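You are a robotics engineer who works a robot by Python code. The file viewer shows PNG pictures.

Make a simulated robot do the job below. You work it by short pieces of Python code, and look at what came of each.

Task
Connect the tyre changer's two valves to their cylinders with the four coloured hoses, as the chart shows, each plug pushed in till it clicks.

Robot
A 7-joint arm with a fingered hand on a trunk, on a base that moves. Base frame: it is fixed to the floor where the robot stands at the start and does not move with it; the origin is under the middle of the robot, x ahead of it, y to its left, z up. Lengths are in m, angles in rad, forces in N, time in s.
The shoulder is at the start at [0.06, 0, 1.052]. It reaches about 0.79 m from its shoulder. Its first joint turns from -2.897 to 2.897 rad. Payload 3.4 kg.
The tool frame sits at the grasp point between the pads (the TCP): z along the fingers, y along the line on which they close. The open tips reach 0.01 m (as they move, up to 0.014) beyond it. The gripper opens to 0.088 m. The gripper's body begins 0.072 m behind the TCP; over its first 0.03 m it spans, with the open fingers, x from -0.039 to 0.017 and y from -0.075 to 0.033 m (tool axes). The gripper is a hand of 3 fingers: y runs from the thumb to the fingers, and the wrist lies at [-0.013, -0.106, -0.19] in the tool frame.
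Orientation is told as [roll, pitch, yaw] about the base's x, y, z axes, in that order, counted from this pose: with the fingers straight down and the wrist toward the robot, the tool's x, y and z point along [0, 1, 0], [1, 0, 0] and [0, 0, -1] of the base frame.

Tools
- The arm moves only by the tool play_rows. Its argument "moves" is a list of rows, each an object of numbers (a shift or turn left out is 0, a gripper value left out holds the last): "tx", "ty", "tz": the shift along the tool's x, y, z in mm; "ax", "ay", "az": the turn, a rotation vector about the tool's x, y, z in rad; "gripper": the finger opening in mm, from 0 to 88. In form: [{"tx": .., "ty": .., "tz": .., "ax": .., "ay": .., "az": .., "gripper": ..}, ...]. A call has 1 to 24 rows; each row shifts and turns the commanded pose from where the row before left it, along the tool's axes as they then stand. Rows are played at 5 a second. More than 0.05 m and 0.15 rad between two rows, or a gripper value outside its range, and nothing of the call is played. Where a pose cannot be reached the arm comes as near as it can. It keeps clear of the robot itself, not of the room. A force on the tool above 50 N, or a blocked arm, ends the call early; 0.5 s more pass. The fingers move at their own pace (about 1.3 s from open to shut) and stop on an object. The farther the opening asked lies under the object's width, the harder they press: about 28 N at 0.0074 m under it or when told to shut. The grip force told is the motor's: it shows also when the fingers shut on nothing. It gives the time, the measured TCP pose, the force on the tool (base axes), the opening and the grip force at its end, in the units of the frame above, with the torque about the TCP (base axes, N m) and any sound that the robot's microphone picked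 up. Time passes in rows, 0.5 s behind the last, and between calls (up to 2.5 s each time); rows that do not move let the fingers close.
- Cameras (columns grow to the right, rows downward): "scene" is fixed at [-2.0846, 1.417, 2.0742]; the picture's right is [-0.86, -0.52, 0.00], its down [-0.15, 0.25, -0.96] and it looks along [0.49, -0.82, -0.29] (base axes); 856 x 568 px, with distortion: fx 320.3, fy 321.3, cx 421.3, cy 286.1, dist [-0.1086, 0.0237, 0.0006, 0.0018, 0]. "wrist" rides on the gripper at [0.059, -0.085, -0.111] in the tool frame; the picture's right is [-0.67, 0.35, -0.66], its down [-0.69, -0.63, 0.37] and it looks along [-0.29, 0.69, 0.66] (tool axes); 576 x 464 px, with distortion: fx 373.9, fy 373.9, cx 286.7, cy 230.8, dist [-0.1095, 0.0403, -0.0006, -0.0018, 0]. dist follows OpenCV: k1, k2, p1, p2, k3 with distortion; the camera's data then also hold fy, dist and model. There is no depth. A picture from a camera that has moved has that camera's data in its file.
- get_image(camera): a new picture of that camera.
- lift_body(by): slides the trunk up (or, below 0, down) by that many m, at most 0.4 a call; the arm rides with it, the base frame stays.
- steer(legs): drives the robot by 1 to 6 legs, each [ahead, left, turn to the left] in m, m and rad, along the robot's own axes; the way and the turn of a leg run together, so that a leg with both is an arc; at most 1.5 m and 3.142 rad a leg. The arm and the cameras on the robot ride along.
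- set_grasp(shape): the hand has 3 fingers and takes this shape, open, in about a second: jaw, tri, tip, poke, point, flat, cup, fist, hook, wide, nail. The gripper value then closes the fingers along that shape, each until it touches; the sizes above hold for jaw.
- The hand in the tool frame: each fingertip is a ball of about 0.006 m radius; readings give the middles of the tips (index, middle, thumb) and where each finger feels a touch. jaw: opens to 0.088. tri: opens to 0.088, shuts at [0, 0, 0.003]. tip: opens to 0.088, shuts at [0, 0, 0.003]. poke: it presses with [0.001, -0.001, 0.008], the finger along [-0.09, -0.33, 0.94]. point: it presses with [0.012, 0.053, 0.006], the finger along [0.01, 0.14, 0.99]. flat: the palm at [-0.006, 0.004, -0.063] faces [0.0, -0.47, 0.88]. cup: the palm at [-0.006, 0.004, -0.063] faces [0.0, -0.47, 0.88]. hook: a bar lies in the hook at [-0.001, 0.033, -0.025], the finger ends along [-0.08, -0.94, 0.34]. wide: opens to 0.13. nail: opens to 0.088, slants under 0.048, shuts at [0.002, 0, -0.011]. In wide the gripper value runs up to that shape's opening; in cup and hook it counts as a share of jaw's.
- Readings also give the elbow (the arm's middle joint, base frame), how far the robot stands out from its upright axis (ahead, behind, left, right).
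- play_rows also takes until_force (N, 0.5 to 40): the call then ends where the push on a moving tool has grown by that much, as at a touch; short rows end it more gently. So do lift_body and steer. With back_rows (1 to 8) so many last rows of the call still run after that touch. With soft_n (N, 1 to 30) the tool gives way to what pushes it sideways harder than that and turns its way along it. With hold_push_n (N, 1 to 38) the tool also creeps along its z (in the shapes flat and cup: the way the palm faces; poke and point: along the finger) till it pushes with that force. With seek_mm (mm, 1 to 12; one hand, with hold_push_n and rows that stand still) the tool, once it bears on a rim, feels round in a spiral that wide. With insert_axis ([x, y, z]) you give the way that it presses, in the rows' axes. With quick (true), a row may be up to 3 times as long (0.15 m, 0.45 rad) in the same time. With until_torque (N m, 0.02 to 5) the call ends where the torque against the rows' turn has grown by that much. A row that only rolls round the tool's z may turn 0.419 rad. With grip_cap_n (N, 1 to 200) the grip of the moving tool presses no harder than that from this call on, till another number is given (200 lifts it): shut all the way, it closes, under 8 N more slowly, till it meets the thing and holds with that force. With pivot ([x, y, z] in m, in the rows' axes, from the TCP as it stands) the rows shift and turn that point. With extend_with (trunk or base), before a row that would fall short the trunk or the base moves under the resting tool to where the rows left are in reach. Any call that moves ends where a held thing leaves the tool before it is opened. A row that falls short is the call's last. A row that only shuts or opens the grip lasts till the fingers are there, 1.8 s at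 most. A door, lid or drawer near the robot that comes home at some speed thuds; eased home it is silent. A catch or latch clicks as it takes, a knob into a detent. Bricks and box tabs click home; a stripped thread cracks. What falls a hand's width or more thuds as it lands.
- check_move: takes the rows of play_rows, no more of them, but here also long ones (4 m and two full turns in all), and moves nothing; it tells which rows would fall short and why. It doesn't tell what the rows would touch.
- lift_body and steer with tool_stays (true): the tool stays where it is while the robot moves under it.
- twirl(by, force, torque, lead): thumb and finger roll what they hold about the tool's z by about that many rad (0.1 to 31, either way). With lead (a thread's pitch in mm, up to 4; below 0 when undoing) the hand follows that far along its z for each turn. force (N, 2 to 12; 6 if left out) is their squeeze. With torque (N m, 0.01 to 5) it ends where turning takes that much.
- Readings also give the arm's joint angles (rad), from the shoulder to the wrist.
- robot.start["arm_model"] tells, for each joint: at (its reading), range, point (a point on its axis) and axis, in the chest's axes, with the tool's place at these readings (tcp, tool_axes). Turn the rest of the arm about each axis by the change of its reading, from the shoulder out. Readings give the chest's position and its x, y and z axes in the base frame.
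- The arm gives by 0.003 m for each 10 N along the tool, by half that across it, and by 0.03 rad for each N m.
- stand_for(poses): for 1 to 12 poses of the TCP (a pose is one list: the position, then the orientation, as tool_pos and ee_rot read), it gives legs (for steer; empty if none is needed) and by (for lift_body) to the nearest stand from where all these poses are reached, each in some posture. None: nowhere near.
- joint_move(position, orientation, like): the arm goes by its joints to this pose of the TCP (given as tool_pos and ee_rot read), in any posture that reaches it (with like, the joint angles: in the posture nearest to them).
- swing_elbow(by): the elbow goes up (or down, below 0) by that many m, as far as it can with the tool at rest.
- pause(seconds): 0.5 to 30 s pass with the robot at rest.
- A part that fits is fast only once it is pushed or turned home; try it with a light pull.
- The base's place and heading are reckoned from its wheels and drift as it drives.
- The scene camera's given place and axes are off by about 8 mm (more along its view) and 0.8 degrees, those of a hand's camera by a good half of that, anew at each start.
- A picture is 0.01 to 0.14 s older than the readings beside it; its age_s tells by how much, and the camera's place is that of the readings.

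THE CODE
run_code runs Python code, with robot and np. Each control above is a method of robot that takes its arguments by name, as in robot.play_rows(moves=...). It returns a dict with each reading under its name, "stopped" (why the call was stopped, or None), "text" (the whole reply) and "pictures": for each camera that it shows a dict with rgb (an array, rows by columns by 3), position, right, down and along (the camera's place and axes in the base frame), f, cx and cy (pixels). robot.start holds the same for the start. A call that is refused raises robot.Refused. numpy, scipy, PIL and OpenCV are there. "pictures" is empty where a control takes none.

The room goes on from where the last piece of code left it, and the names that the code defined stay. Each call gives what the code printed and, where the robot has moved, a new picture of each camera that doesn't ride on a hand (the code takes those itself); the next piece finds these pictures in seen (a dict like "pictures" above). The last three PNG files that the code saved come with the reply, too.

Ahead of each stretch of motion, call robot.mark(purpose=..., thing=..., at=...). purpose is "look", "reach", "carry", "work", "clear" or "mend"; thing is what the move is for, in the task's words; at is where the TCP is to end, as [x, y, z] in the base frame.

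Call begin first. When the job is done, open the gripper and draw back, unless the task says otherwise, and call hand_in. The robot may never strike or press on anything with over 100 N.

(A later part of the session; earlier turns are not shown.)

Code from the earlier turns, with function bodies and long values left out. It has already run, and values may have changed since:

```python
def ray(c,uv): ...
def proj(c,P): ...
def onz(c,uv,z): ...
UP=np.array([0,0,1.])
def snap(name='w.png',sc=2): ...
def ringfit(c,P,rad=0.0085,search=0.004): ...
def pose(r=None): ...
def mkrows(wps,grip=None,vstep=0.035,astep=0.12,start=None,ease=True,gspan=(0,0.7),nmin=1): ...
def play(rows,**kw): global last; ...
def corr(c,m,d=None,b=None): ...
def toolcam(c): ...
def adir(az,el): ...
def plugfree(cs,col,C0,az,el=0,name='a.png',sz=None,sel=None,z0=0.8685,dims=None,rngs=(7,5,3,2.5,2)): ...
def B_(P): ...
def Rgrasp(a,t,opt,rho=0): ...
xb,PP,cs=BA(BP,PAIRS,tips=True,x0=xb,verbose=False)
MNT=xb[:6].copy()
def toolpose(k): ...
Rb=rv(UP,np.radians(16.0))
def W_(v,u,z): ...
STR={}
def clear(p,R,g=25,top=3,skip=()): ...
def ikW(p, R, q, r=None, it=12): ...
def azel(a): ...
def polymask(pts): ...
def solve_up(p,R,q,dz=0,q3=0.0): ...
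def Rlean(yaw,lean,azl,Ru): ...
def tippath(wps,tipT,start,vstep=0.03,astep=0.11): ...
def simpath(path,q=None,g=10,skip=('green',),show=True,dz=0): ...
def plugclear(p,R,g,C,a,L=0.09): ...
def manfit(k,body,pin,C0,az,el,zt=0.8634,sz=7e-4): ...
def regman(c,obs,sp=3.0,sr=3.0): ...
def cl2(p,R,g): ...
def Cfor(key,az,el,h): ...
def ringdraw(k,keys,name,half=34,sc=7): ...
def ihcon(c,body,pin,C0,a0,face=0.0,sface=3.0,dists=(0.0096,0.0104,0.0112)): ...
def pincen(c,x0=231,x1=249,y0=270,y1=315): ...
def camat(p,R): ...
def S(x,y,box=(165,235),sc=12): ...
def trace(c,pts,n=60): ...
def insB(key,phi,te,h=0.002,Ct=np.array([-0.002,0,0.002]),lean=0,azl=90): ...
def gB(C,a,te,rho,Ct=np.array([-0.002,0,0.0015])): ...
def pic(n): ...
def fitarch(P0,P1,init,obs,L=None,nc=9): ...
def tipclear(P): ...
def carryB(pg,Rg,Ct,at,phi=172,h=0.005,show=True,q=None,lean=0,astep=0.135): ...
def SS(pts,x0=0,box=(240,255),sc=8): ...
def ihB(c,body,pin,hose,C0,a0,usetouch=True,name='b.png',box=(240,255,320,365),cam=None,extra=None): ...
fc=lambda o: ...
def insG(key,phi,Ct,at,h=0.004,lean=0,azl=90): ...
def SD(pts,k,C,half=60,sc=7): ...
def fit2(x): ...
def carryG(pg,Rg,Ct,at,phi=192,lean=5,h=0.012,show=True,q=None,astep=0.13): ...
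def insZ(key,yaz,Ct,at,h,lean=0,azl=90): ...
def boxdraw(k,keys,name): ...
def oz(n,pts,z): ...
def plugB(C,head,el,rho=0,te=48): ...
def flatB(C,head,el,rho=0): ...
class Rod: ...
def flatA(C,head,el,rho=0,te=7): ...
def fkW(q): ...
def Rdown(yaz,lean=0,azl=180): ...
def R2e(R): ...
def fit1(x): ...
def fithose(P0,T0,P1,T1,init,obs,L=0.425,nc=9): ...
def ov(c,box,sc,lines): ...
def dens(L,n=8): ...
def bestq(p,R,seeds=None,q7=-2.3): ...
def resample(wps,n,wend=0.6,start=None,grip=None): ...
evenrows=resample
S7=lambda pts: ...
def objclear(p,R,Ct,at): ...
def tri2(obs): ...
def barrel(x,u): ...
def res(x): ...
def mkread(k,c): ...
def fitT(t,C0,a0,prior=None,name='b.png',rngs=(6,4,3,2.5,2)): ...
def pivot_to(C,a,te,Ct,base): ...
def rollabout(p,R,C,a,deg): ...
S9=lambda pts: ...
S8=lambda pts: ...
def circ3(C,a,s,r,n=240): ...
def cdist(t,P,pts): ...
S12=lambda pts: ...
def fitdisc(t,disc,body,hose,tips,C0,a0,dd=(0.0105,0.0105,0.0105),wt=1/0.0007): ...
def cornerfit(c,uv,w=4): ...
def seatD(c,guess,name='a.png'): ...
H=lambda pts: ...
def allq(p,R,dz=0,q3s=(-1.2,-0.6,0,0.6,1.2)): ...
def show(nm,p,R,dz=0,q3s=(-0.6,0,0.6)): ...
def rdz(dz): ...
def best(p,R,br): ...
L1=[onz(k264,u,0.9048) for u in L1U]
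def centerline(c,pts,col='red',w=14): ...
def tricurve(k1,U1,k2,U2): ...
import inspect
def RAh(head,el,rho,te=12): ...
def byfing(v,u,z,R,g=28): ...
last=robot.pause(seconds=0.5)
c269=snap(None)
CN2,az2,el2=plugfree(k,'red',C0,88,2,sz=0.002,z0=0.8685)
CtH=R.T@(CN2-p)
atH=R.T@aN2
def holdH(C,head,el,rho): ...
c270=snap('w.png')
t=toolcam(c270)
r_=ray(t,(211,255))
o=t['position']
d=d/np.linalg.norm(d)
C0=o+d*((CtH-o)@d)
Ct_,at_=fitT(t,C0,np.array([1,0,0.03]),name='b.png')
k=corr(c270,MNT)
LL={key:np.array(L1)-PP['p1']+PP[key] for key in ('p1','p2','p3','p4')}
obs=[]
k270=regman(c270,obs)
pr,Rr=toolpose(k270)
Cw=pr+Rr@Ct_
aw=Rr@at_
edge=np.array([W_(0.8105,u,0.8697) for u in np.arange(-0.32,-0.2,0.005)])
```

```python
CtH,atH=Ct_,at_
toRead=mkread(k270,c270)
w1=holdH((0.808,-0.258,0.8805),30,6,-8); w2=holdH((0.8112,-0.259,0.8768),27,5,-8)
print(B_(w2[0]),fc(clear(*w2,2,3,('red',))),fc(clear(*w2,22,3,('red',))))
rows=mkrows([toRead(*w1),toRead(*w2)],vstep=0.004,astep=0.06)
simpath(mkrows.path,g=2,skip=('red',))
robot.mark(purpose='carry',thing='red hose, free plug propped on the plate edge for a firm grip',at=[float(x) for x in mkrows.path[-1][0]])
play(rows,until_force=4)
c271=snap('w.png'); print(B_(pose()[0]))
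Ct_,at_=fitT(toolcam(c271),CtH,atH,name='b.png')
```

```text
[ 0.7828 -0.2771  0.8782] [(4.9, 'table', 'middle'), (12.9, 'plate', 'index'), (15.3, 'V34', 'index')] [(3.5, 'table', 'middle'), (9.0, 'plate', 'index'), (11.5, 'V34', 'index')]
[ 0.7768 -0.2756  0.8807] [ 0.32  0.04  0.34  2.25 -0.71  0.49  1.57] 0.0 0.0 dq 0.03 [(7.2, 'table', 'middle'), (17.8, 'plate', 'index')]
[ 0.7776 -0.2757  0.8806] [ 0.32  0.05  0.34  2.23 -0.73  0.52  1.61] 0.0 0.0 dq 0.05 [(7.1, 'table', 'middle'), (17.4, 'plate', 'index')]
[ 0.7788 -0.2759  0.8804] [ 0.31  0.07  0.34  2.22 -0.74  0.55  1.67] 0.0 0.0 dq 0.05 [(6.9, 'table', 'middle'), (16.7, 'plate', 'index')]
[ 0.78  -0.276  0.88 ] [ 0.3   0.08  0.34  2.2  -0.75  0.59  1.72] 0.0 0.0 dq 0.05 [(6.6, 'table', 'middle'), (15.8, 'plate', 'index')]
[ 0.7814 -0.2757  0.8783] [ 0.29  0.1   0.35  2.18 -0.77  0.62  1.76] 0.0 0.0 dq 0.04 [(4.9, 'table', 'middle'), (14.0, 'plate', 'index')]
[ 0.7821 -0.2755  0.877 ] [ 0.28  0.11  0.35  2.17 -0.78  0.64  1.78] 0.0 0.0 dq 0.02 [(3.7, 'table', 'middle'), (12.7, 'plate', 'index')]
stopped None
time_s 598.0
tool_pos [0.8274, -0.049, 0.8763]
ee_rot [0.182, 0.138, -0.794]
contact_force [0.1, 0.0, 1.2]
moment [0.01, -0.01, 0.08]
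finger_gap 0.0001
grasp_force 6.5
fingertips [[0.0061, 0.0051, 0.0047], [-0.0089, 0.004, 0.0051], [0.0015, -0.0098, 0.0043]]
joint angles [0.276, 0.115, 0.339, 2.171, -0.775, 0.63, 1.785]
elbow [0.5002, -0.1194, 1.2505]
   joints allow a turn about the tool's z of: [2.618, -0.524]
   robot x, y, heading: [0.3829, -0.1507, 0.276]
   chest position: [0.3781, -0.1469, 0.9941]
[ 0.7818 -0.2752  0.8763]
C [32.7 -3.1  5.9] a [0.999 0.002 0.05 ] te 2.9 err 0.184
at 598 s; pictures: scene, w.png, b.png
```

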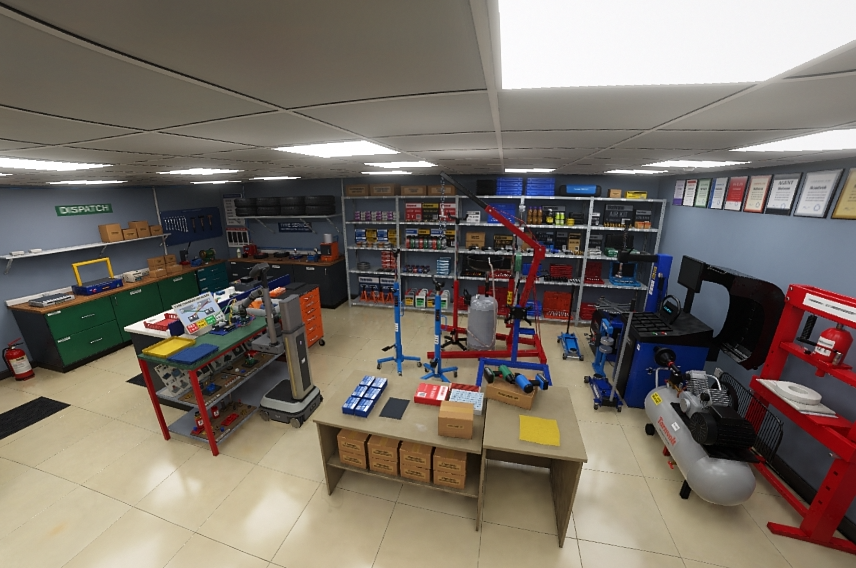

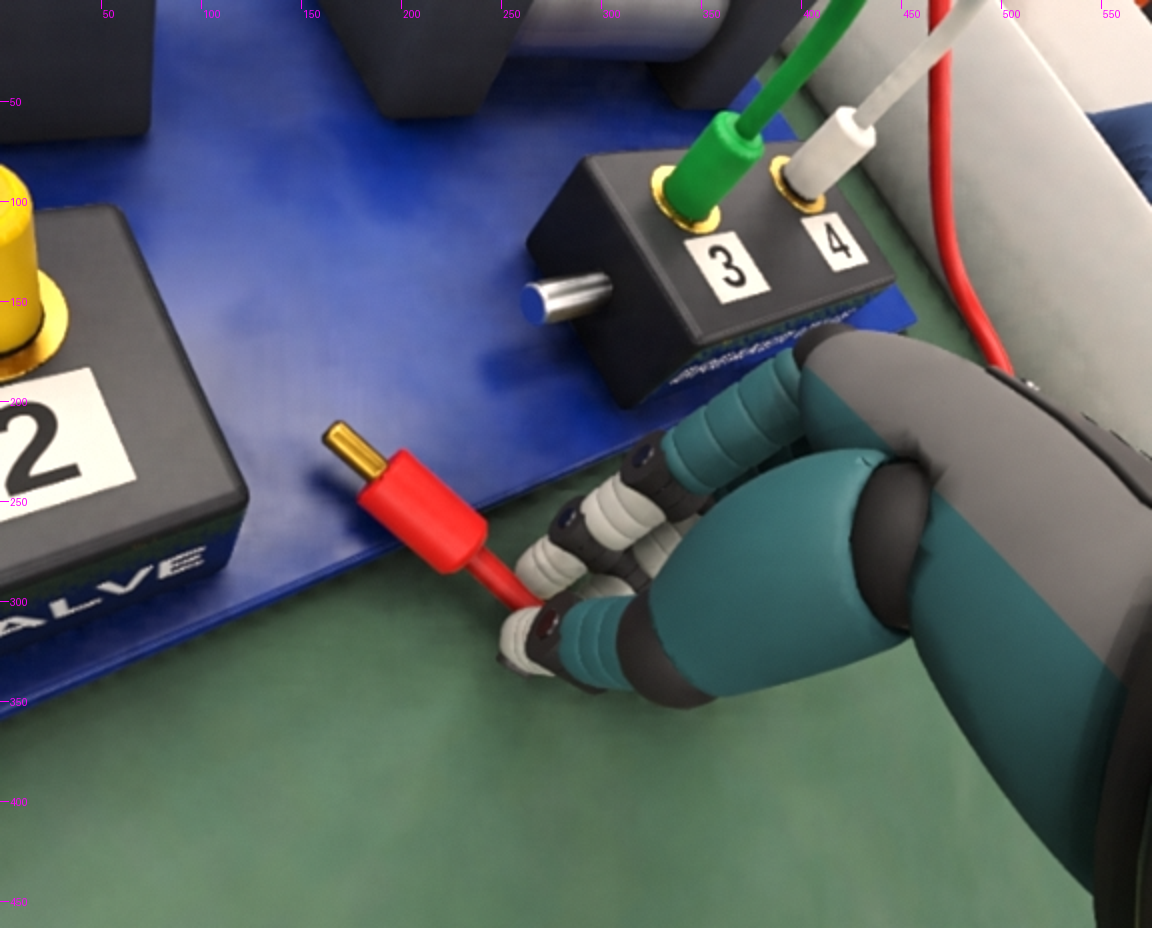

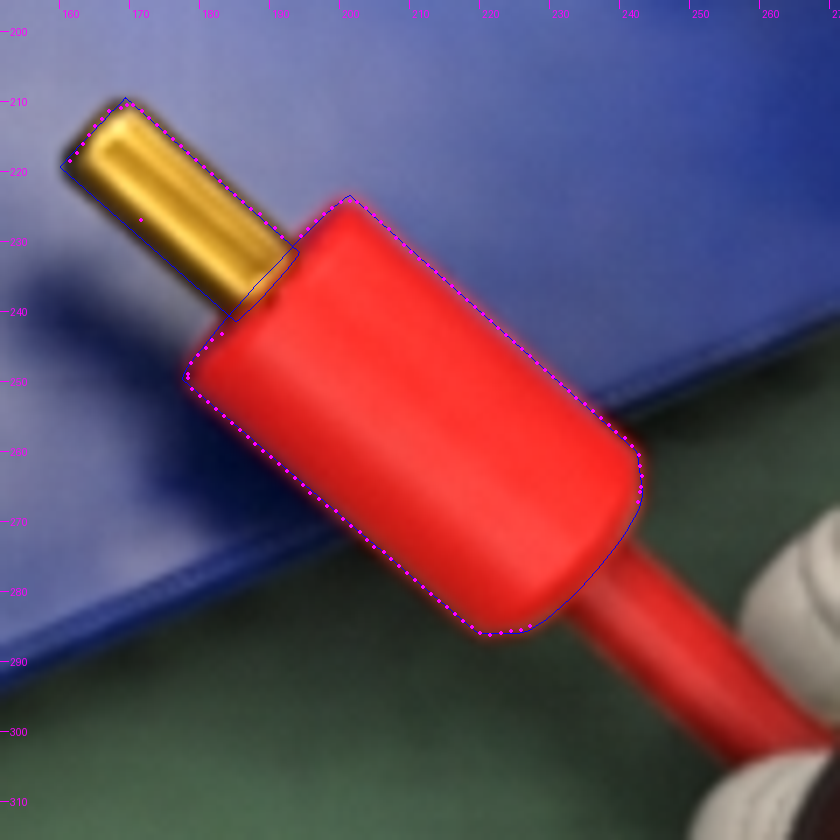

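```python
robot.mark(purpose='clear',thing='red hose',at=[float(x) for x in pose()[0]])
play([dict(gripper=8),dict(gripper=14),dict(gripper=18)])
c272=snap('w.png'); print(B_(pose()[0]))
```

```text
stopped None
time_s 599.6
tool_pos [0.827, -0.0488, 0.8761]
ee_rot [0.183, 0.138, -0.795]
contact_force [0.5, 0.4, 0.6]
moment [-0.02, -0.02, 0.01]
finger_gap 0.017
grasp_force 0.0
fingertips [[0.0052, 0.015, 0.0042], [-0.0092, 0.016, 0.0045], [-0.0001, -0.0163, 0.0031]]
joint angles [0.276, 0.113, 0.34, 2.173, -0.775, 0.632, 1.789]
elbow [0.5002, -0.1194, 1.2505]
   mean force: [0.0, 0.11, 0.07]
   joints allow a turn about the tool's z of: [2.618, -0.524]
   robot x, y, heading: [0.3829, -0.1507, 0.276]
   chest position: [0.378, -0.1469, 0.9941]
[ 0.7815 -0.2749  0.8761]
at 600 s; pictures: scene, w.png
```

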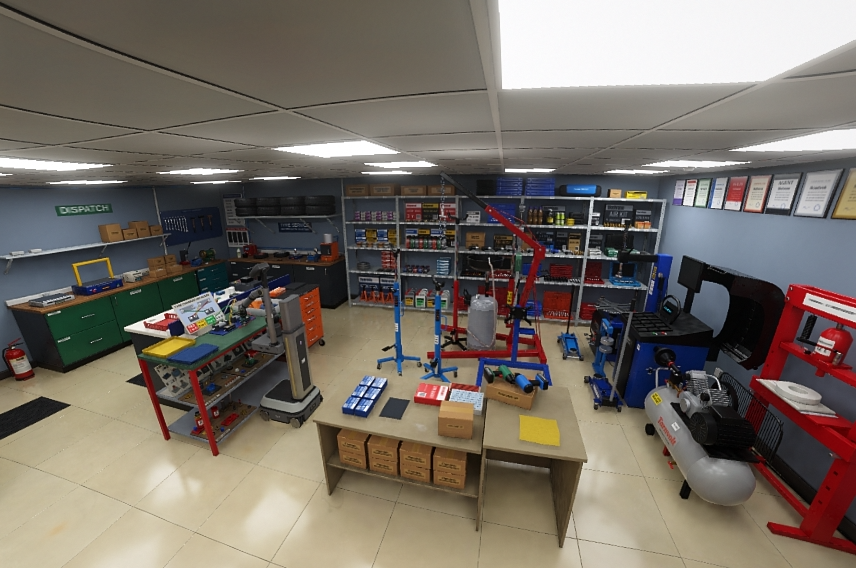

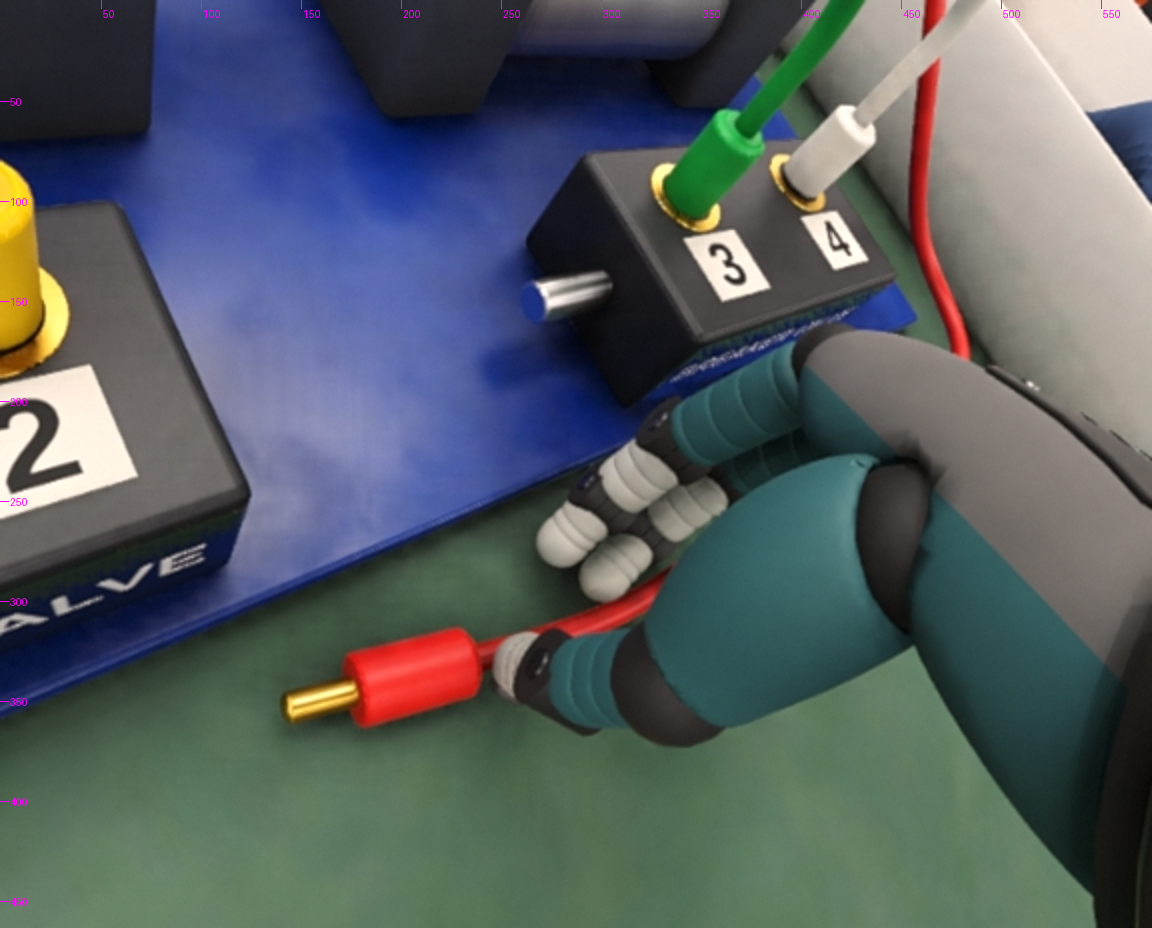

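```python
def regL(c,keys,w=4,d0=None,sp=3.0,sr=3.0,lim=3.0):
    k=corr(c,MNT,d0); obs=[]
    for key,idx in keys:
        for i in idx:
            u0=proj(k,LL[key][i]); u=cornerfit(c,u0,w)
            if np.linalg.norm(u-u0)<lim: obs.append((LL[key][i],u,0.6))
            else: print('skip',key,i,u0.round(1),u.round(1))
    return regman(c,obs,sp,sr)
k272=regL(c272,(('p2',[2,3]),('p3',[0,1,2,3]),('p4',[0,2,3])))
C0=onz(k272,(206,339),0.8685); print(B_(C0))
CN2,az2,el2=plugfree(k272,'red',C0,105,0,sz=0.001,z0=0.8685); aN2=adir(az2,el2)
print(B_(CN2),az2-16,el2)
pr,Rr=toolpose(k272); print([B_(pr+Rr@np.array(f)) for f in last['fingertips']])
for s in (0.012,0.02,0.03,0.037): print(B_(CN2-s*aN2))
for n in ['white','green','yellow']: print(n,np.round(np.array(STR[n][0])@Rb,3).tolist())
```

```text
skip p3 0 [363.8 149.3] [360.8 150.3]
d [-0.7 -0.   1.5  0.3  0.4 -0.2] res [ 0.1  0.7 -0.4 -0.6  0.8  0.1  0.3  0.1  0.4 -0.4  0.  -0.5 -0.5  0.5 -0.7  0.1] tool-read [ 1.6 -0.1  2.3]
[ 0.784  -0.2429  0.8685]
plug [ 0.8211 -0.0175  0.87  ] az 92.9 el 4.7 err 0.342 []
[ 0.7844 -0.2432  0.87  ] 76.94070239213157 4.717507505894691
[array([ 0.7952, -0.2849,  0.8733]), array([ 0.7831, -0.2921,  0.8702]), array([ 0.7757, -0.2602,  0.8776])]
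[ 0.7817 -0.2548  0.869 ]
[ 0.7799 -0.2626  0.8683]
[ 0.7777 -0.2723  0.8675]
[ 0.7761 -0.2791  0.8669]
white [[0.855, -0.4, 0.928], [0.855, -0.4, 0.955], [0.856, -0.392, 0.975], [0.859, -0.378, 0.999], [0.86, -0.363, 1.029], [0.86, -0.35, 1.063], [0.864, -0.334, 1.095], [0.872, -0.313, 1.119], [0.879, -0.281, 1.124], [0.884, -0.251, 1.106], [0.893, -0.231, 1.078], [0.909, -0.224, 1.047], [0.93, -0.225, 1.018], [0.949, -0.228, 0.99], [0.959, -0.23, 0.95]]
green [[0.96, -0.11, 0.95], [0.955, -0.115, 0.981], [0.943, -0.126, 1.006], [0.925, -0.141, 1.027], [0.904, -0.157, 1.046], [0.881, -0.174, 1.06], [0.859, -0.193, 1.066], [0.84, -0.217, 1.057], [0.83, -0.242, 1.039], [0.828, -0.269, 1.02], [0.834, -0.296, 1.006], [0.844, -0.321, 0.988], [0.852, -0.34, 0.964], [0.856, -0.348, 0.93]]
yellow [[0.856, -0.2, 0.93], [0.848, -0.211, 1.019], [0.843, -0.233, 1.075], [0.848, -0.259, 1.11], [0.862, -0.284, 1.125], [0.885, -0.306, 1.118], [0.912, -0.319, 1.089], [0.939, -0.324, 1.038], [0.959, -0.319, 0.952]]
at 600 s; pictures: a.png
```

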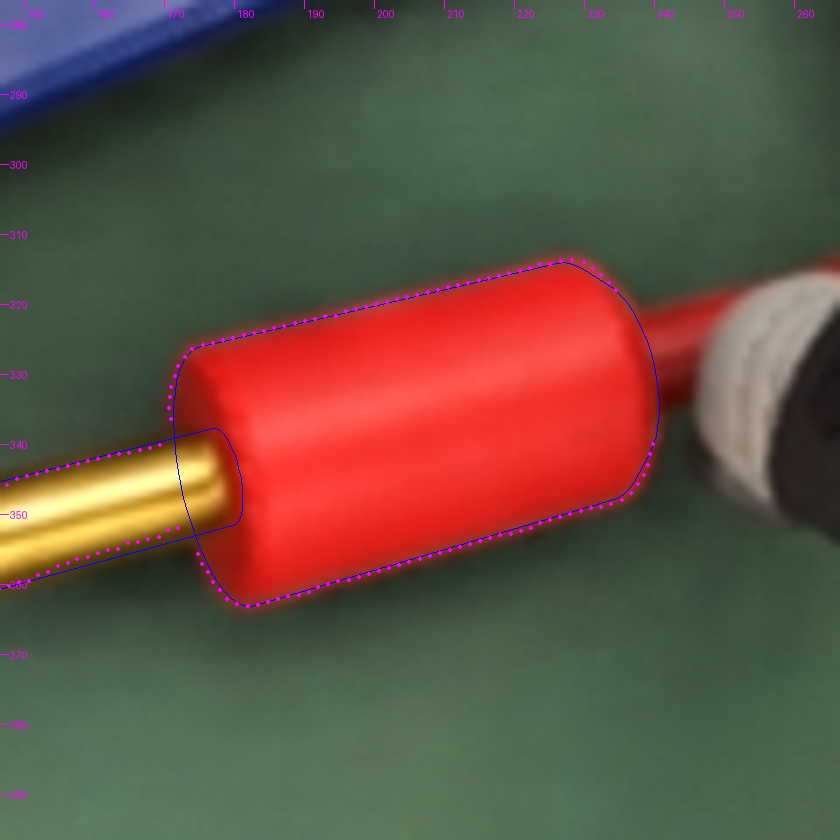

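```python
PC=np.array([-0.0014,-0.0023,0.0049])
def inh(te,s=0.026):
    a=np.array([np.cos(np.radians(te)),0,np.sin(np.radians(te))]); return PC+s*a,a
for te in (15,24,32):
  for phi in (90,110,130,150):
    Ct,at=inh(te,0.024); p,R=insG('p1',phi,Ct,at,h=-0.0115)
    print(te,phi,B_(p),'z',azel(R[:,2]),'wrist',B_(p+R@np.array([-0.013,-0.106,-0.19])),fc(clear(p,R,2,3,('red',))))
```

```text
15 90 [ 0.8581 -0.1433  0.9413] z (-90, -15) wrist [0.7521 0.0369 1.003 ] [(17.2, 'cylAB', 'index'), (25.0, 'table', 'cam'), (25.4, 'V12', 'index')]
15 110 [ 0.8563 -0.1428  0.9413] z (-70, -15) wrist [ 0.695  -0.0098  1.003 ] [(25.0, 'table', 'cam'), (25.4, 'V12', 'index'), (27.5, 'cylAB', 'index')]
15 130 [ 0.8543 -0.143   0.9413] z (-50, -15) wrist [ 0.6573 -0.0731  1.003 ] [(25.0, 'table', 'cam'), (25.4, 'V12', 'index'), (39.2, 'y2plug', 'thumb')]
15 150 [ 0.8526 -0.1439  0.9413] z (-30, -15) wrist [ 0.6436 -0.1456  1.003 ] [(25.0, 'table', 'cam'), (25.4, 'V12', 'index'), (37.2, 'y2plug', 'thumb')]
24 90 [ 0.8581 -0.1434  0.9421] z (-90, -24) wrist [0.7521 0.0249 1.0312] [(19.7, 'cylAB', 'index'), (26.0, 'V12', 'index'), (42.7, 'y2plug', 'middle')]
24 110 [ 0.8563 -0.1429  0.9421] z (-70, -24) wrist [ 0.6991 -0.021   1.0312] [(26.0, 'V12', 'index'), (29.3, 'cylAB', 'index'), (41.4, 'y2plug', 'thumb')]
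24 130 [ 0.8544 -0.1431  0.9421] z (-50, -24) wrist [ 0.665  -0.0823  1.0312] [(26.0, 'V12', 'index'), (39.4, 'y2plug', 'thumb'), (40.8, 'sp12', 'index')]
24 150 [ 0.8526 -0.1439  0.9421] z (-30, -24) wrist [ 0.6539 -0.1515  1.0312] [(26.0, 'V12', 'index'), (37.3, 'y2plug', 'thumb'), (39.5, 'sp12', 'index')]
32 90 [ 0.8581 -0.1435  0.9427] z (-90, -32) wrist [0.7521 0.0107 1.0545] [(22.2, 'cylAB', 'index'), (26.6, 'V12', 'index'), (41.4, 'y2plug', 'middle')]
32 110 [ 0.8563 -0.143   0.9427] z (-70, -32) wrist [ 0.704  -0.0343  1.0545] [(26.6, 'V12', 'index'), (31.0, 'cylAB', 'index'), (41.5, 'y2plug', 'thumb')]
32 130 [ 0.8545 -0.1432  0.9427] z (-50, -32) wrist [ 0.6741 -0.0932  1.0545] [(26.6, 'V12', 'index'), (39.5, 'y2plug', 'thumb'), (41.2, 'sp12', 'index')]
32 150 [ 0.8528 -0.144   0.9427] z (-30, -32) wrist [ 0.6662 -0.1586  1.0545] [(26.6, 'V12', 'index'), (37.5, 'y2plug', 'thumb'), (40.3, 'sp12', 'index')]
at 600 s; pictures: none, as the robot has not moved
```

```python
def stubA(C,head,el,rho,te=24,s=0.026):
    Ct,at=inh(te,s); R=Rgrasp(adir(head+16,el),te,'A',rho); return W_(*C)-R@Ct,R
def simq(wps,q=None,start=None,vstep=0.02,astep=0.1,dz=0,pr=False,g=2,skip=('red',)):
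    mkrows(wps,vstep=vstep,astep=astep,start=start); q=np.array(last['joint angles'] if q is None else q); Q=[q]; E=[]
    for p_,R_ in mkrows.path:
        q,e,er,P=ikW(p_,R_,q,r=rdz(dz),it=15); Q.append(q); E.append(e+er*0.1)
        if pr: print(B_(p_),q.round(2),round(e*1e3,1),fc(clear(p_,R_,g,2,skip)))
    Q=np.array(Q); print(' n',len(E),'min|q6|',np.abs(Q[:,5]).min().round(2),'maxdq',np.abs(np.diff(Q,axis=0)).max().round(2),'err',round(max(E)*1e3,1),Q[-1].round(2)); return Q[-1]
Ct,at=inh(24)
for rho in (0,5,10):
    print('rho',rho)
    g1=stubA((0.786,-0.241,0.872),55,0,-8,16); g2=stubA((0.782,-0.238,0.870),78,0,rho)
    q1=simq([g1,g2])
    for phi in (90,110,130):
        m1=stubA((0.775,-0.235,0.91),85,-8,0); m2=stubA((0.79,-0.21,0.975),95,-45,-5)
        h1=insG('p1',phi,Ct,at,h=0.06); h2=insG('p1',phi,Ct,at,h=-0.0115)
        q2=simq([m1,m2,h1,h2],q=q1,start=g2)
```

```text
rho 0
 n 11 min|q6| 0.19 maxdq 0.6 err 0.0 [ 0.59  0.07  0.3   2.34  1.39  0.37 -1.2 ]
 n 23 min|q6| 0.37 maxdq 0.24 err 0.0 [-0.08  0.79  0.77  1.54 -1.73  1.67  0.85]
 n 23 min|q6| 0.37 maxdq 0.25 err 0.0 [ 0.12  0.59  0.87  1.9  -1.87  1.37  0.89]
 n 25 min|q6| 0.37 maxdq 0.25 err 0.0 [ 0.42  0.4   1.02  2.18 -2.13  1.01  0.97]
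rho 5
 n 12 min|q6| 0.15 maxdq 0.68 err 0.0 [ 0.51  0.05  0.21  2.4   1.73  0.39 -1.56]
 n 23 min|q6| 0.38 maxdq 0.34 err 0.0 [-0.11  0.78  0.73  1.54 -1.71  1.65  0.85]
 n 23 min|q6| 0.38 maxdq 0.35 err 0.0 [ 0.08  0.57  0.83  1.9  -1.85  1.34  0.89]
 n 25 min|q6| 0.38 maxdq 0.35 err 0.0 [ 0.36  0.37  0.95  2.18 -2.12  0.98  0.99]
rho 10
 n 12 min|q6| 0.12 maxdq 0.97 err 0.0 [ 0.41  0.05  0.11  2.46  2.02  0.45 -1.87]
 n 23 min|q6| 0.37 maxdq 0.45 err 0.0 [-0.15  0.75  0.67  1.54 -1.67  1.62  0.85]
 n 24 min|q6| 0.37 maxdq 0.45 err 0.0 [ 0.03  0.54  0.76  1.9  -1.82  1.31  0.9 ]
 n 26 min|q6| 0.37 maxdq 0.44 err 0.0 [ 0.27  0.33  0.86  2.18 -2.1   0.94  1.02]
at 600 s; pictures: none, as the robot has not moved
```

```python
toRead=mkread(k272,c272)
def bypinch(P,head,tilt,rho):
    R=Rgrasp(adir(head+16,0),tilt,'A',rho); return W_(*P)-R@PC,R
def lowest(p,R,g,z):  # shift so that the middle tip's centre is at height z
    ft=np.array([-0.0100,0.0183+(g-24.5)*5e-4,0.004]); return p+UP*(z-(p+R@ft)[2]),R
ws=[lowest(*bypinch((0.778,-0.272,0.87),45,18,-8),18,0.8700),lowest(*bypinch((0.774,-0.266,0.87),66,25,-3),18,0.8698),lowest(*bypinch((0.772,-0.261,0.87),80,26,6),18,0.8700)]
pr,Rr=toolpose(k272)
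simq(ws,start=(pr,Rr),vstep=0.008,astep=0.08,pr=True,g=18)
rows=mkrows([toRead(*w) for w in ws],vstep=0.008,astep=0.08); print(len(rows))
for p_,R_ in [ws[-1]]: print([B_(p_+R_@np.array(f)) for f in last['fingertips']])
```

```text
[ 0.7829 -0.2749  0.8785] [ 0.28  0.1   0.34  2.19 -0.77  0.6   1.76] 0.0 [(4.0, 'table', 'middle'), (9.7, 'plate', 'index')]
[ 0.7823 -0.2748  0.8787] [ 0.31  0.07  0.34  2.22 -0.74  0.53  1.69] 0.0 [(3.8, 'table', 'middle'), (9.7, 'plate', 'index')]
[ 0.7815 -0.2747  0.8788] [ 0.33  0.05  0.33  2.25 -0.7   0.44  1.58] 0.0 [(3.6, 'table', 'middle'), (9.7, 'plate', 'index')]
[ 0.7807 -0.2745  0.8789] [ 0.36  0.03  0.32  2.28 -0.62  0.36  1.45] 0.0 [(3.4, 'table', 'middle'), (9.8, 'plate', 'index')]
[ 0.7799 -0.2742  0.8789] [ 0.39  0.02  0.31  2.3  -0.49  0.28  1.26] 0.0 [(3.2, 'table', 'middle'), (10.0, 'plate', 'index')]
[ 0.7791 -0.2736  0.8789] [ 0.42  0.01  0.31  2.32 -0.31  0.22  1.01] 0.0 [(3.1, 'table', 'middle'), (10.3, 'plate', 'index')]
[ 0.7783 -0.2725  0.8788] [0.44 0.   0.3  2.34 0.02 0.17 0.62] 0.0 [(3.0, 'table', 'middle'), (10.7, 'plate', 'index')]
[ 0.7776 -0.2711  0.8787] [0.46 0.   0.29 2.36 0.52 0.15 0.06] 0.0 [(3.0, 'table', 'middle'), (11.0, 'plate', 'index')]
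[ 0.7769 -0.2696  0.8786] [ 0.48  0.    0.27  2.37  0.97  0.17 -0.46] 0.0 [(2.9, 'table', 'middle'), (11.5, 'plate', 'index')]
[ 0.7762 -0.2681  0.8785] [ 0.5   0.01  0.26  2.38  1.25  0.23 -0.81] 0.0 [(2.9, 'table', 'middle'), (11.7, 'plate', 'middle')]
[ 0.7755 -0.2668  0.8782] [ 0.51  0.02  0.25  2.39  1.44  0.28 -1.07] 0.0 [(3.1, 'table', 'middle'), (11.6, 'plate', 'middle')]
[ 0.7749 -0.2654  0.8778] [ 0.53  0.03  0.24  2.4   1.58  0.33 -1.28] 0.0 [(3.1, 'table', 'middle'), (11.6, 'plate', 'middle')]
[ 0.7743 -0.264   0.8772] [ 0.54  0.04  0.23  2.41  1.67  0.39 -1.44] 0.0 [(3.1, 'table', 'middle'), (11.6, 'plate', 'middle')]
[ 0.7738 -0.2628  0.8767] [ 0.55  0.05  0.23  2.42  1.72  0.44 -1.55] 0.0 [(3.1, 'table', 'middle'), (11.6, 'plate', 'middle')]
[ 0.7736 -0.2622  0.8764] [ 0.55  0.06  0.22  2.42  1.73  0.47 -1.6 ] 0.0 [(3.0, 'table', 'middle'), (11.7, 'plate', 'middle')]
 n 15 min|q6| 0.15 maxdq 0.56 err 0.0 [ 0.55  0.06  0.22  2.42  1.73  0.47 -1.6 ]
15
[array([ 0.7896, -0.2584,  0.8764]), array([ 0.789 , -0.2713,  0.87  ]), array([ 0.7581, -0.2582,  0.8718])]
at 600 s; pictures: none, as the robot has not moved
```

```python
ws=[lowest(*bypinch((0.778,-0.272,0.87),47,18,-11),18,0.8702),lowest(*bypinch((0.774,-0.266,0.87),68,26,-7),18,0.8700),lowest(*bypinch((0.772,-0.261,0.87),80,26,6),18,0.8700)]
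simq(ws,start=(pr,Rr),vstep=0.008,astep=0.08,g=18)
rows=mkrows([toRead(*w) for w in ws],vstep=0.008,astep=0.08); print(len(rows))
robot.mark(purpose='mend',thing='red hose: new pinch on its stiff end, behind the free plug',at=[float(x) for x in mkrows.path[-1][0]])
play(rows,until_force=5)
c273=snap('w.png'); print(B_(pose()[0]))
```

```text
n 15 min|q6| 0.25 maxdq 0.38 err 0.0 [ 0.75  0.06  0.42  2.42  1.73  0.46 -1.6 ]
15
stopped None
time_s 603.2
tool_pos [0.8161, -0.0407, 0.8749]
ee_rot [0.454, -0.098, 0.109]
contact_force [0.6, 0.1, -1.0]
moment [0.01, -0.03, -0.01]
finger_gap 0.0182
grasp_force 0.1
fingertips [[0.0052, 0.015, 0.0042], [-0.01, 0.0134, 0.0025], [0.0002, -0.0161, 0.0025]]
joint angles [0.803, 0.075, 0.466, 2.414, 1.717, 0.456, -1.604]
elbow [0.488, -0.1406, 1.2512]
   joints allow a turn about the tool's z of: [0.175, -3.665]
   robot x, y, heading: [0.3829, -0.1507, 0.276]
   chest position: [0.378, -0.147, 0.9941]
[ 0.7733 -0.2641  0.8749]
at 603 s; pictures: scene, w.png
```

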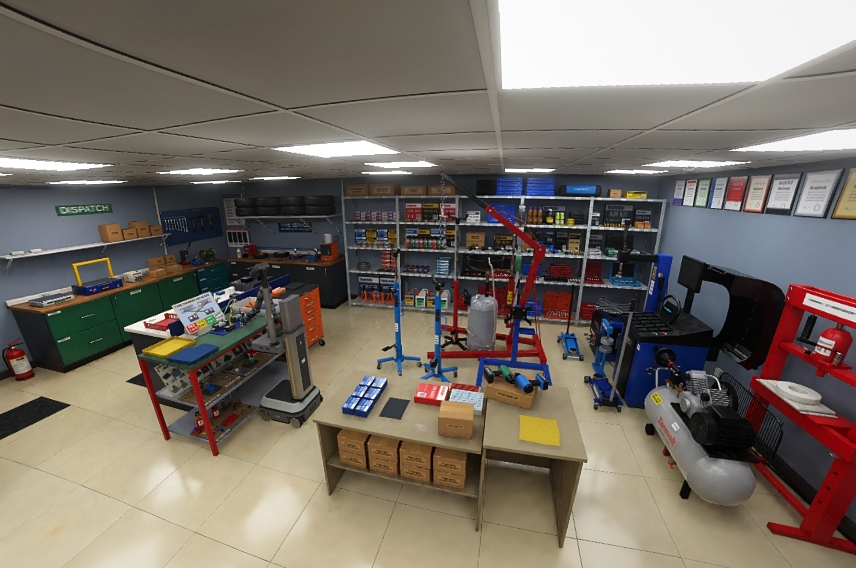

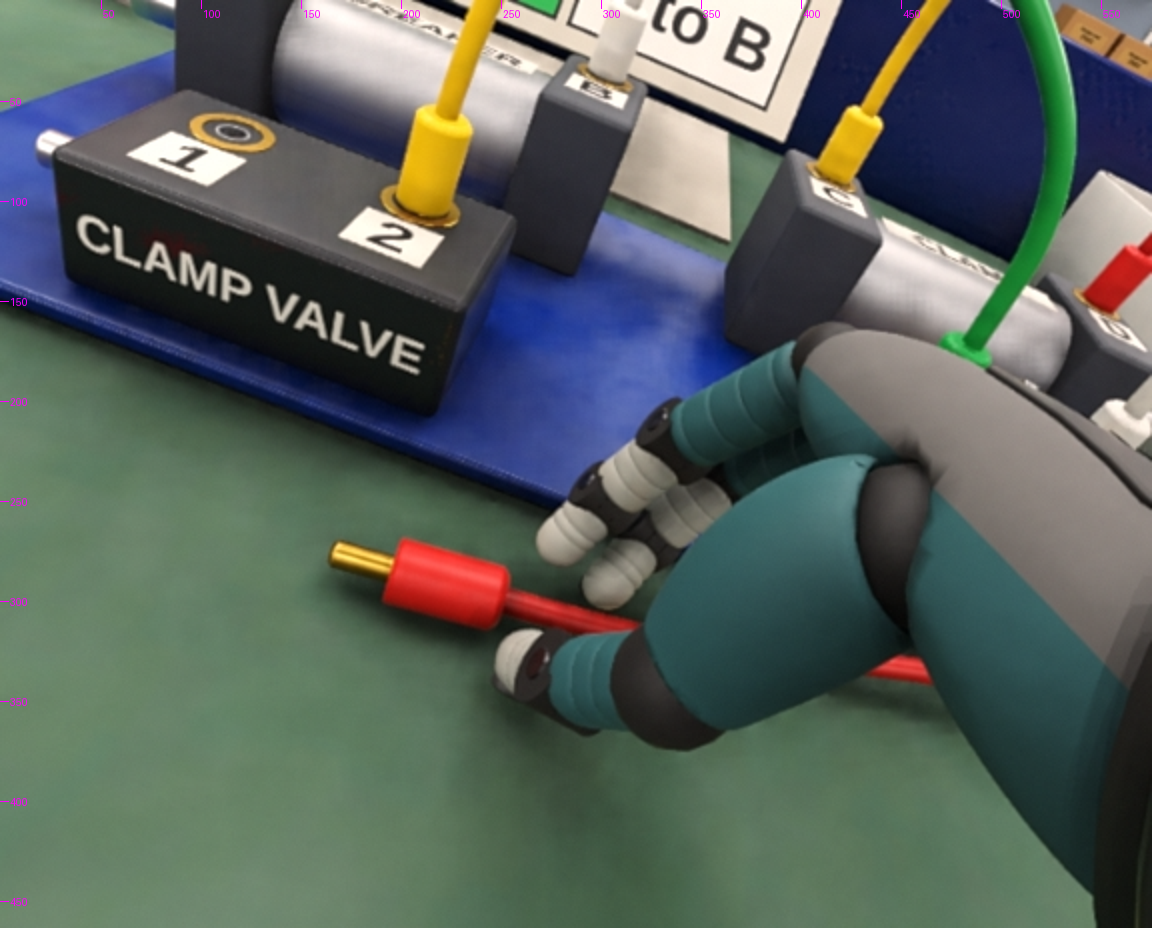

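```python
k273=regL(c273,(('p1',[0,1,2,3]),('p2',[0,1,2,3])),w=3)
C0=onz(k273,(223,292),0.8685); print(B_(C0))
CN2,az2,el2=plugfree(k273,'red',C0,105,0,sz=0.001,z0=0.8685); aN2=adir(az2,el2)
print(B_(CN2),az2-16,el2)
pr,Rr=toolpose(k273); print([B_(pr+Rr@np.array(f)) for f in last['fingertips']])
for s in (0,0.012,0.02,0.026,0.037): print(B_(CN2-s*aN2),(Rr.T@(CN2-s*aN2-pr)*1e3).round(1))
print(Rr.T@aN2)
t=toolcam(c273); print(proj(t,np.array(last['fingertips']))*2)
```

```text
skip p1 0 [65.1 74.3] [62.6 76.7]
skip p1 1 [87.4 62.6] [85.3 65. ]
skip p1 3 [105.9  90.1] [103.3  92.5]
skip p2 0 [171.  115.1] [168.5 117.5]
skip p2 3 [212.1 131.2] [209.6 133.6]
d [-0.3 -0.8  1.5 -2.8 -1.   1.6] res [-1.3  2.5  0.8 -1.4  0.5 -1.2] tool-read [-0.6 -0.8  0.7]
[ 0.7718 -0.2415  0.8685]
plug [ 0.808  -0.0197  0.8693] az 110.1 el -2.0 err 0.159 []
[ 0.7712 -0.2417  0.8693] 94.05851012299694 -2.019785255150595
[array([ 0.7887, -0.261 ,  0.8756]), array([ 0.7851, -0.275 ,  0.8704]), array([ 0.7573, -0.2609,  0.8719])]
[ 0.7712 -0.2417  0.8693] [17.8 -6.  15. ]
[ 0.7721 -0.2536  0.8697] [ 7.4 -3.1  9.8]
[ 0.7726 -0.2616  0.87  ] [ 0.5 -1.2  6.4]
[ 0.7731 -0.2676  0.8702] [-4.8  0.3  3.8]
[ 0.7738 -0.2785  0.8706] [-14.3   3.   -1. ]
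[ 0.86861155 -0.24157033  0.43261733]
[[557.98883841 538.23370813]
 [605.78485458 585.32826712]
 [522.95751292 663.85681997]]
at 603 s; pictures: a.png
```

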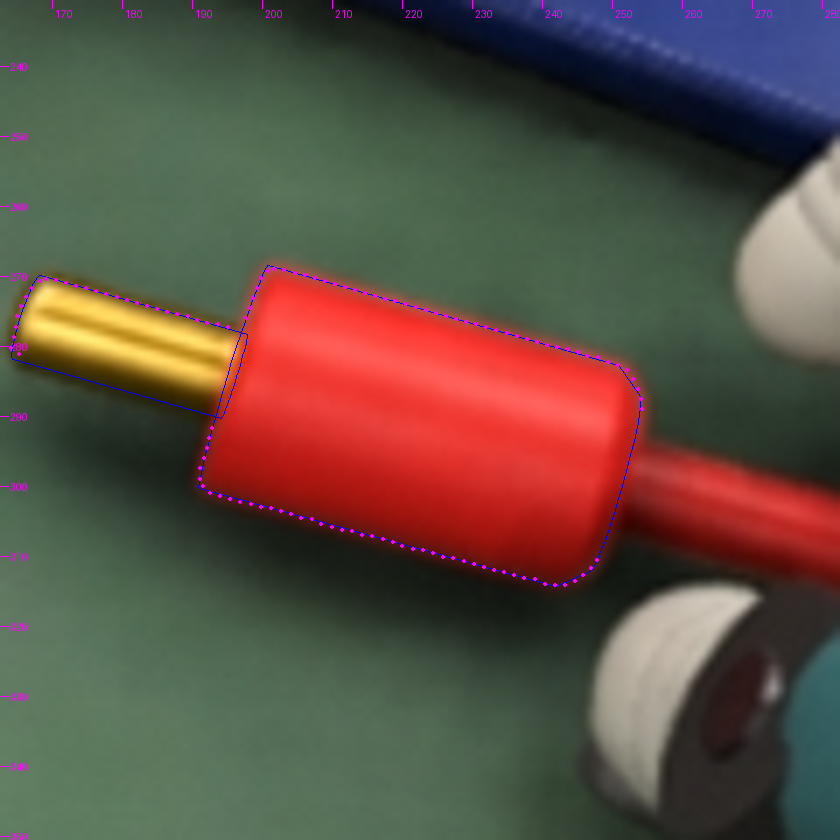

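```python
k273=regL(c273,(('p1',[0,1,2,3]),('p2',[0,1,2,3])),w=3,lim=5)
C0=onz(k273,(223,292),0.8685)
CN2,az2,el2=plugfree(k273,'red',C0,110,0,sz=0.0007,z0=0.8685,name=None); aN2=adir(az2,el2)
print(B_(CN2),az2-16,el2)
pr,Rr=toolpose(k273); print([B_(pr+Rr@np.array(f)) for f in last['fingertips']])
for s in (0,0.012,0.02,0.026,0.037): print(B_(CN2-s*aN2),(Rr.T@(CN2-s*aN2-pr)*1e3).round(1))
shut=np.array([[0.0061,0.0051,0.0047],[-0.0089,0.004,0.0051],[0.0015,-0.0098,0.0043]])
print([B_(pr+Rr@f) for f in shut])
```

```text
d [ 1.3 -0.3  1.  -0.9  0.4  1.7] res [ 0.5 -0.5  0.4 -0.9 -3.2  3.2  0.9 -0.5  0.7 -0.2 -0.2 -0.5  0.  -0.3  0.8 -0.2] tool-read [ 1.1 -0.5  0.1]
plug [ 0.8094 -0.0189  0.8688] az 110.4 el -1.5 err 0.129 []
[ 0.7728 -0.2413  0.8688] 94.43981362567216 -1.4659435992825622
[array([ 0.7903, -0.2607,  0.875 ]), array([ 0.7868, -0.2747,  0.8697]), array([ 0.759 , -0.2606,  0.8713])]
[ 0.7728 -0.2413  0.8688] [17.9 -6.  15. ]
[ 0.7738 -0.2533  0.8691] [ 7.4 -3.1  9.9]
[ 0.7744 -0.2612  0.8693] [ 0.5 -1.1  6.5]
[ 0.7748 -0.2672  0.8695] [-4.8  0.4  3.9]
[ 0.7757 -0.2782  0.8697] [-14.3   3.1  -0.7]
[array([ 0.7808, -0.258 ,  0.874 ]), array([ 0.7781, -0.271 ,  0.867 ]), array([ 0.7656, -0.2598,  0.8708])]
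at 603 s; pictures: none, as the robot has not moved
```

```python
toRead=mkread(k273,c273)
w=bypinch((0.7745,-0.2672,0.8699),84,23,11)
print([B_(w[0]+w[1]@f) for f in shut],fc(clear(*w,4,3,('red',))))
rows=evenrows([toRead(*w)],3,grip=13)[0]
print(rows)
robot.mark(purpose='mend',thing='red hose: new pinch on its stiff end, behind the free plug',at=[float(x) for x in toRead(*w)[0]])
play(rows+[dict(gripper=0)]*4,grip_cap_n=8)
c274=snap('w.png'); print(B_(pose()[0]))
Ct_,at_=fitT(toolcam(c274),*inh(24),name='b.png')
```

```text
[array([ 0.7818, -0.2611,  0.8744]), array([ 0.7805, -0.2747,  0.868 ]), array([ 0.7671, -0.264 ,  0.8701])] [(2.5, 'table', 'middle'), (13.9, 'plate', 'middle'), (28.4, 'V34', 'middleP')]
[{'tx': -0.7559622238915231, 'ty': 0.537799787298536, 'tz': -0.3989177689081028, 'ax': -0.015611897032924614, 'ay': -0.011347443595174225, 'az': -0.026779554276085454, 'gripper': 13.0}, {'tx': -1.291005938058235, 'ty': 0.87233324541493, 'tz': -0.636580921763294, 'ax': -0.026019828388207652, 'ay': -0.01891240599195703, 'az': -0.04463259046014204, 'gripper': 13.0}, {'tx': -0.8043555455984566, 'ty': 0.49772801279441725, 'tz': -0.35372568900875134, 'ax': -0.015611897032924578, 'ay': -0.011347443595174216, 'az': -0.02677955427608545, 'gripper': 13.0}]
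stopped None
time_s 605.9
tool_pos [0.8187, -0.0434, 0.8736]
ee_rot [0.399, -0.196, 0.174]
contact_force [1.0, -1.5, 2.6]
moment [0.01, -0.03, 0.03]
finger_gap 0.0
grasp_force 8.6
fingertips [[0.0056, -0.0031, 0.0018], [-0.0087, 0.005, 0.0049], [-0.0004, -0.0056, 0.0039]]
joint angles [0.808, 0.08, 0.452, 2.44, 1.869, 0.506, -1.871]
elbow [0.4912, -0.1453, 1.2522]
   mean force: [0.34, 0.07, 3.18]
   touch: [-, [-0.0119, 0.0047, 0.0124], -]
   joints allow a turn about the tool's z of: [0.524, -3.665]
   robot x, y, heading: [0.3829, -0.1507, 0.276]
   chest position: [0.3778, -0.1472, 0.9941]
[ 0.775  -0.2674  0.8736]
Traceback (most recent call last):
  File "code593", line 9, in <module>
    Ct_,at_=fitT(toolcam(c274),*inh(24),name='b.png')
            ~~~~^^^^^^^^^^^^^^^^^^^^^^^^^^^^^^^^^^^^^
  File "code526", line 6, in fitT
    x,e=efit([t],'red',mk,np.zeros(5),prior=(lambda x:prior(*mk(x)[0])) if prior else None,rngs=rngs); C,a=mk(x)[0]
        ~~~~^^^^^^^^^^^^^^^^^^^^^^^^^^^^^^^^^^^^^^^^^^^^^^^^^^^^^^^^^^^^^^^^^^^^^^^^^^^^^^^^^^^^^^^^^
  File "code48", line 46, in efit
    o=least_squares(res,x,jac=lambda x:np.array([(res(x+0.03*e)-res(x-0.03*e))/0.06 for e in np.eye(len(x))]).T,max_nfev=12); x=o.x
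  File "code48", line 44, in res
    o=np.concatenate(o); s=max(0.6,rng/4); o=np.sign(o)*np.sqrt(s*s*np.log1p(o*o/s/s))/1.2
ValueError: need at least one array to concatenate
at 606 s; pictures: scene, w.png
```

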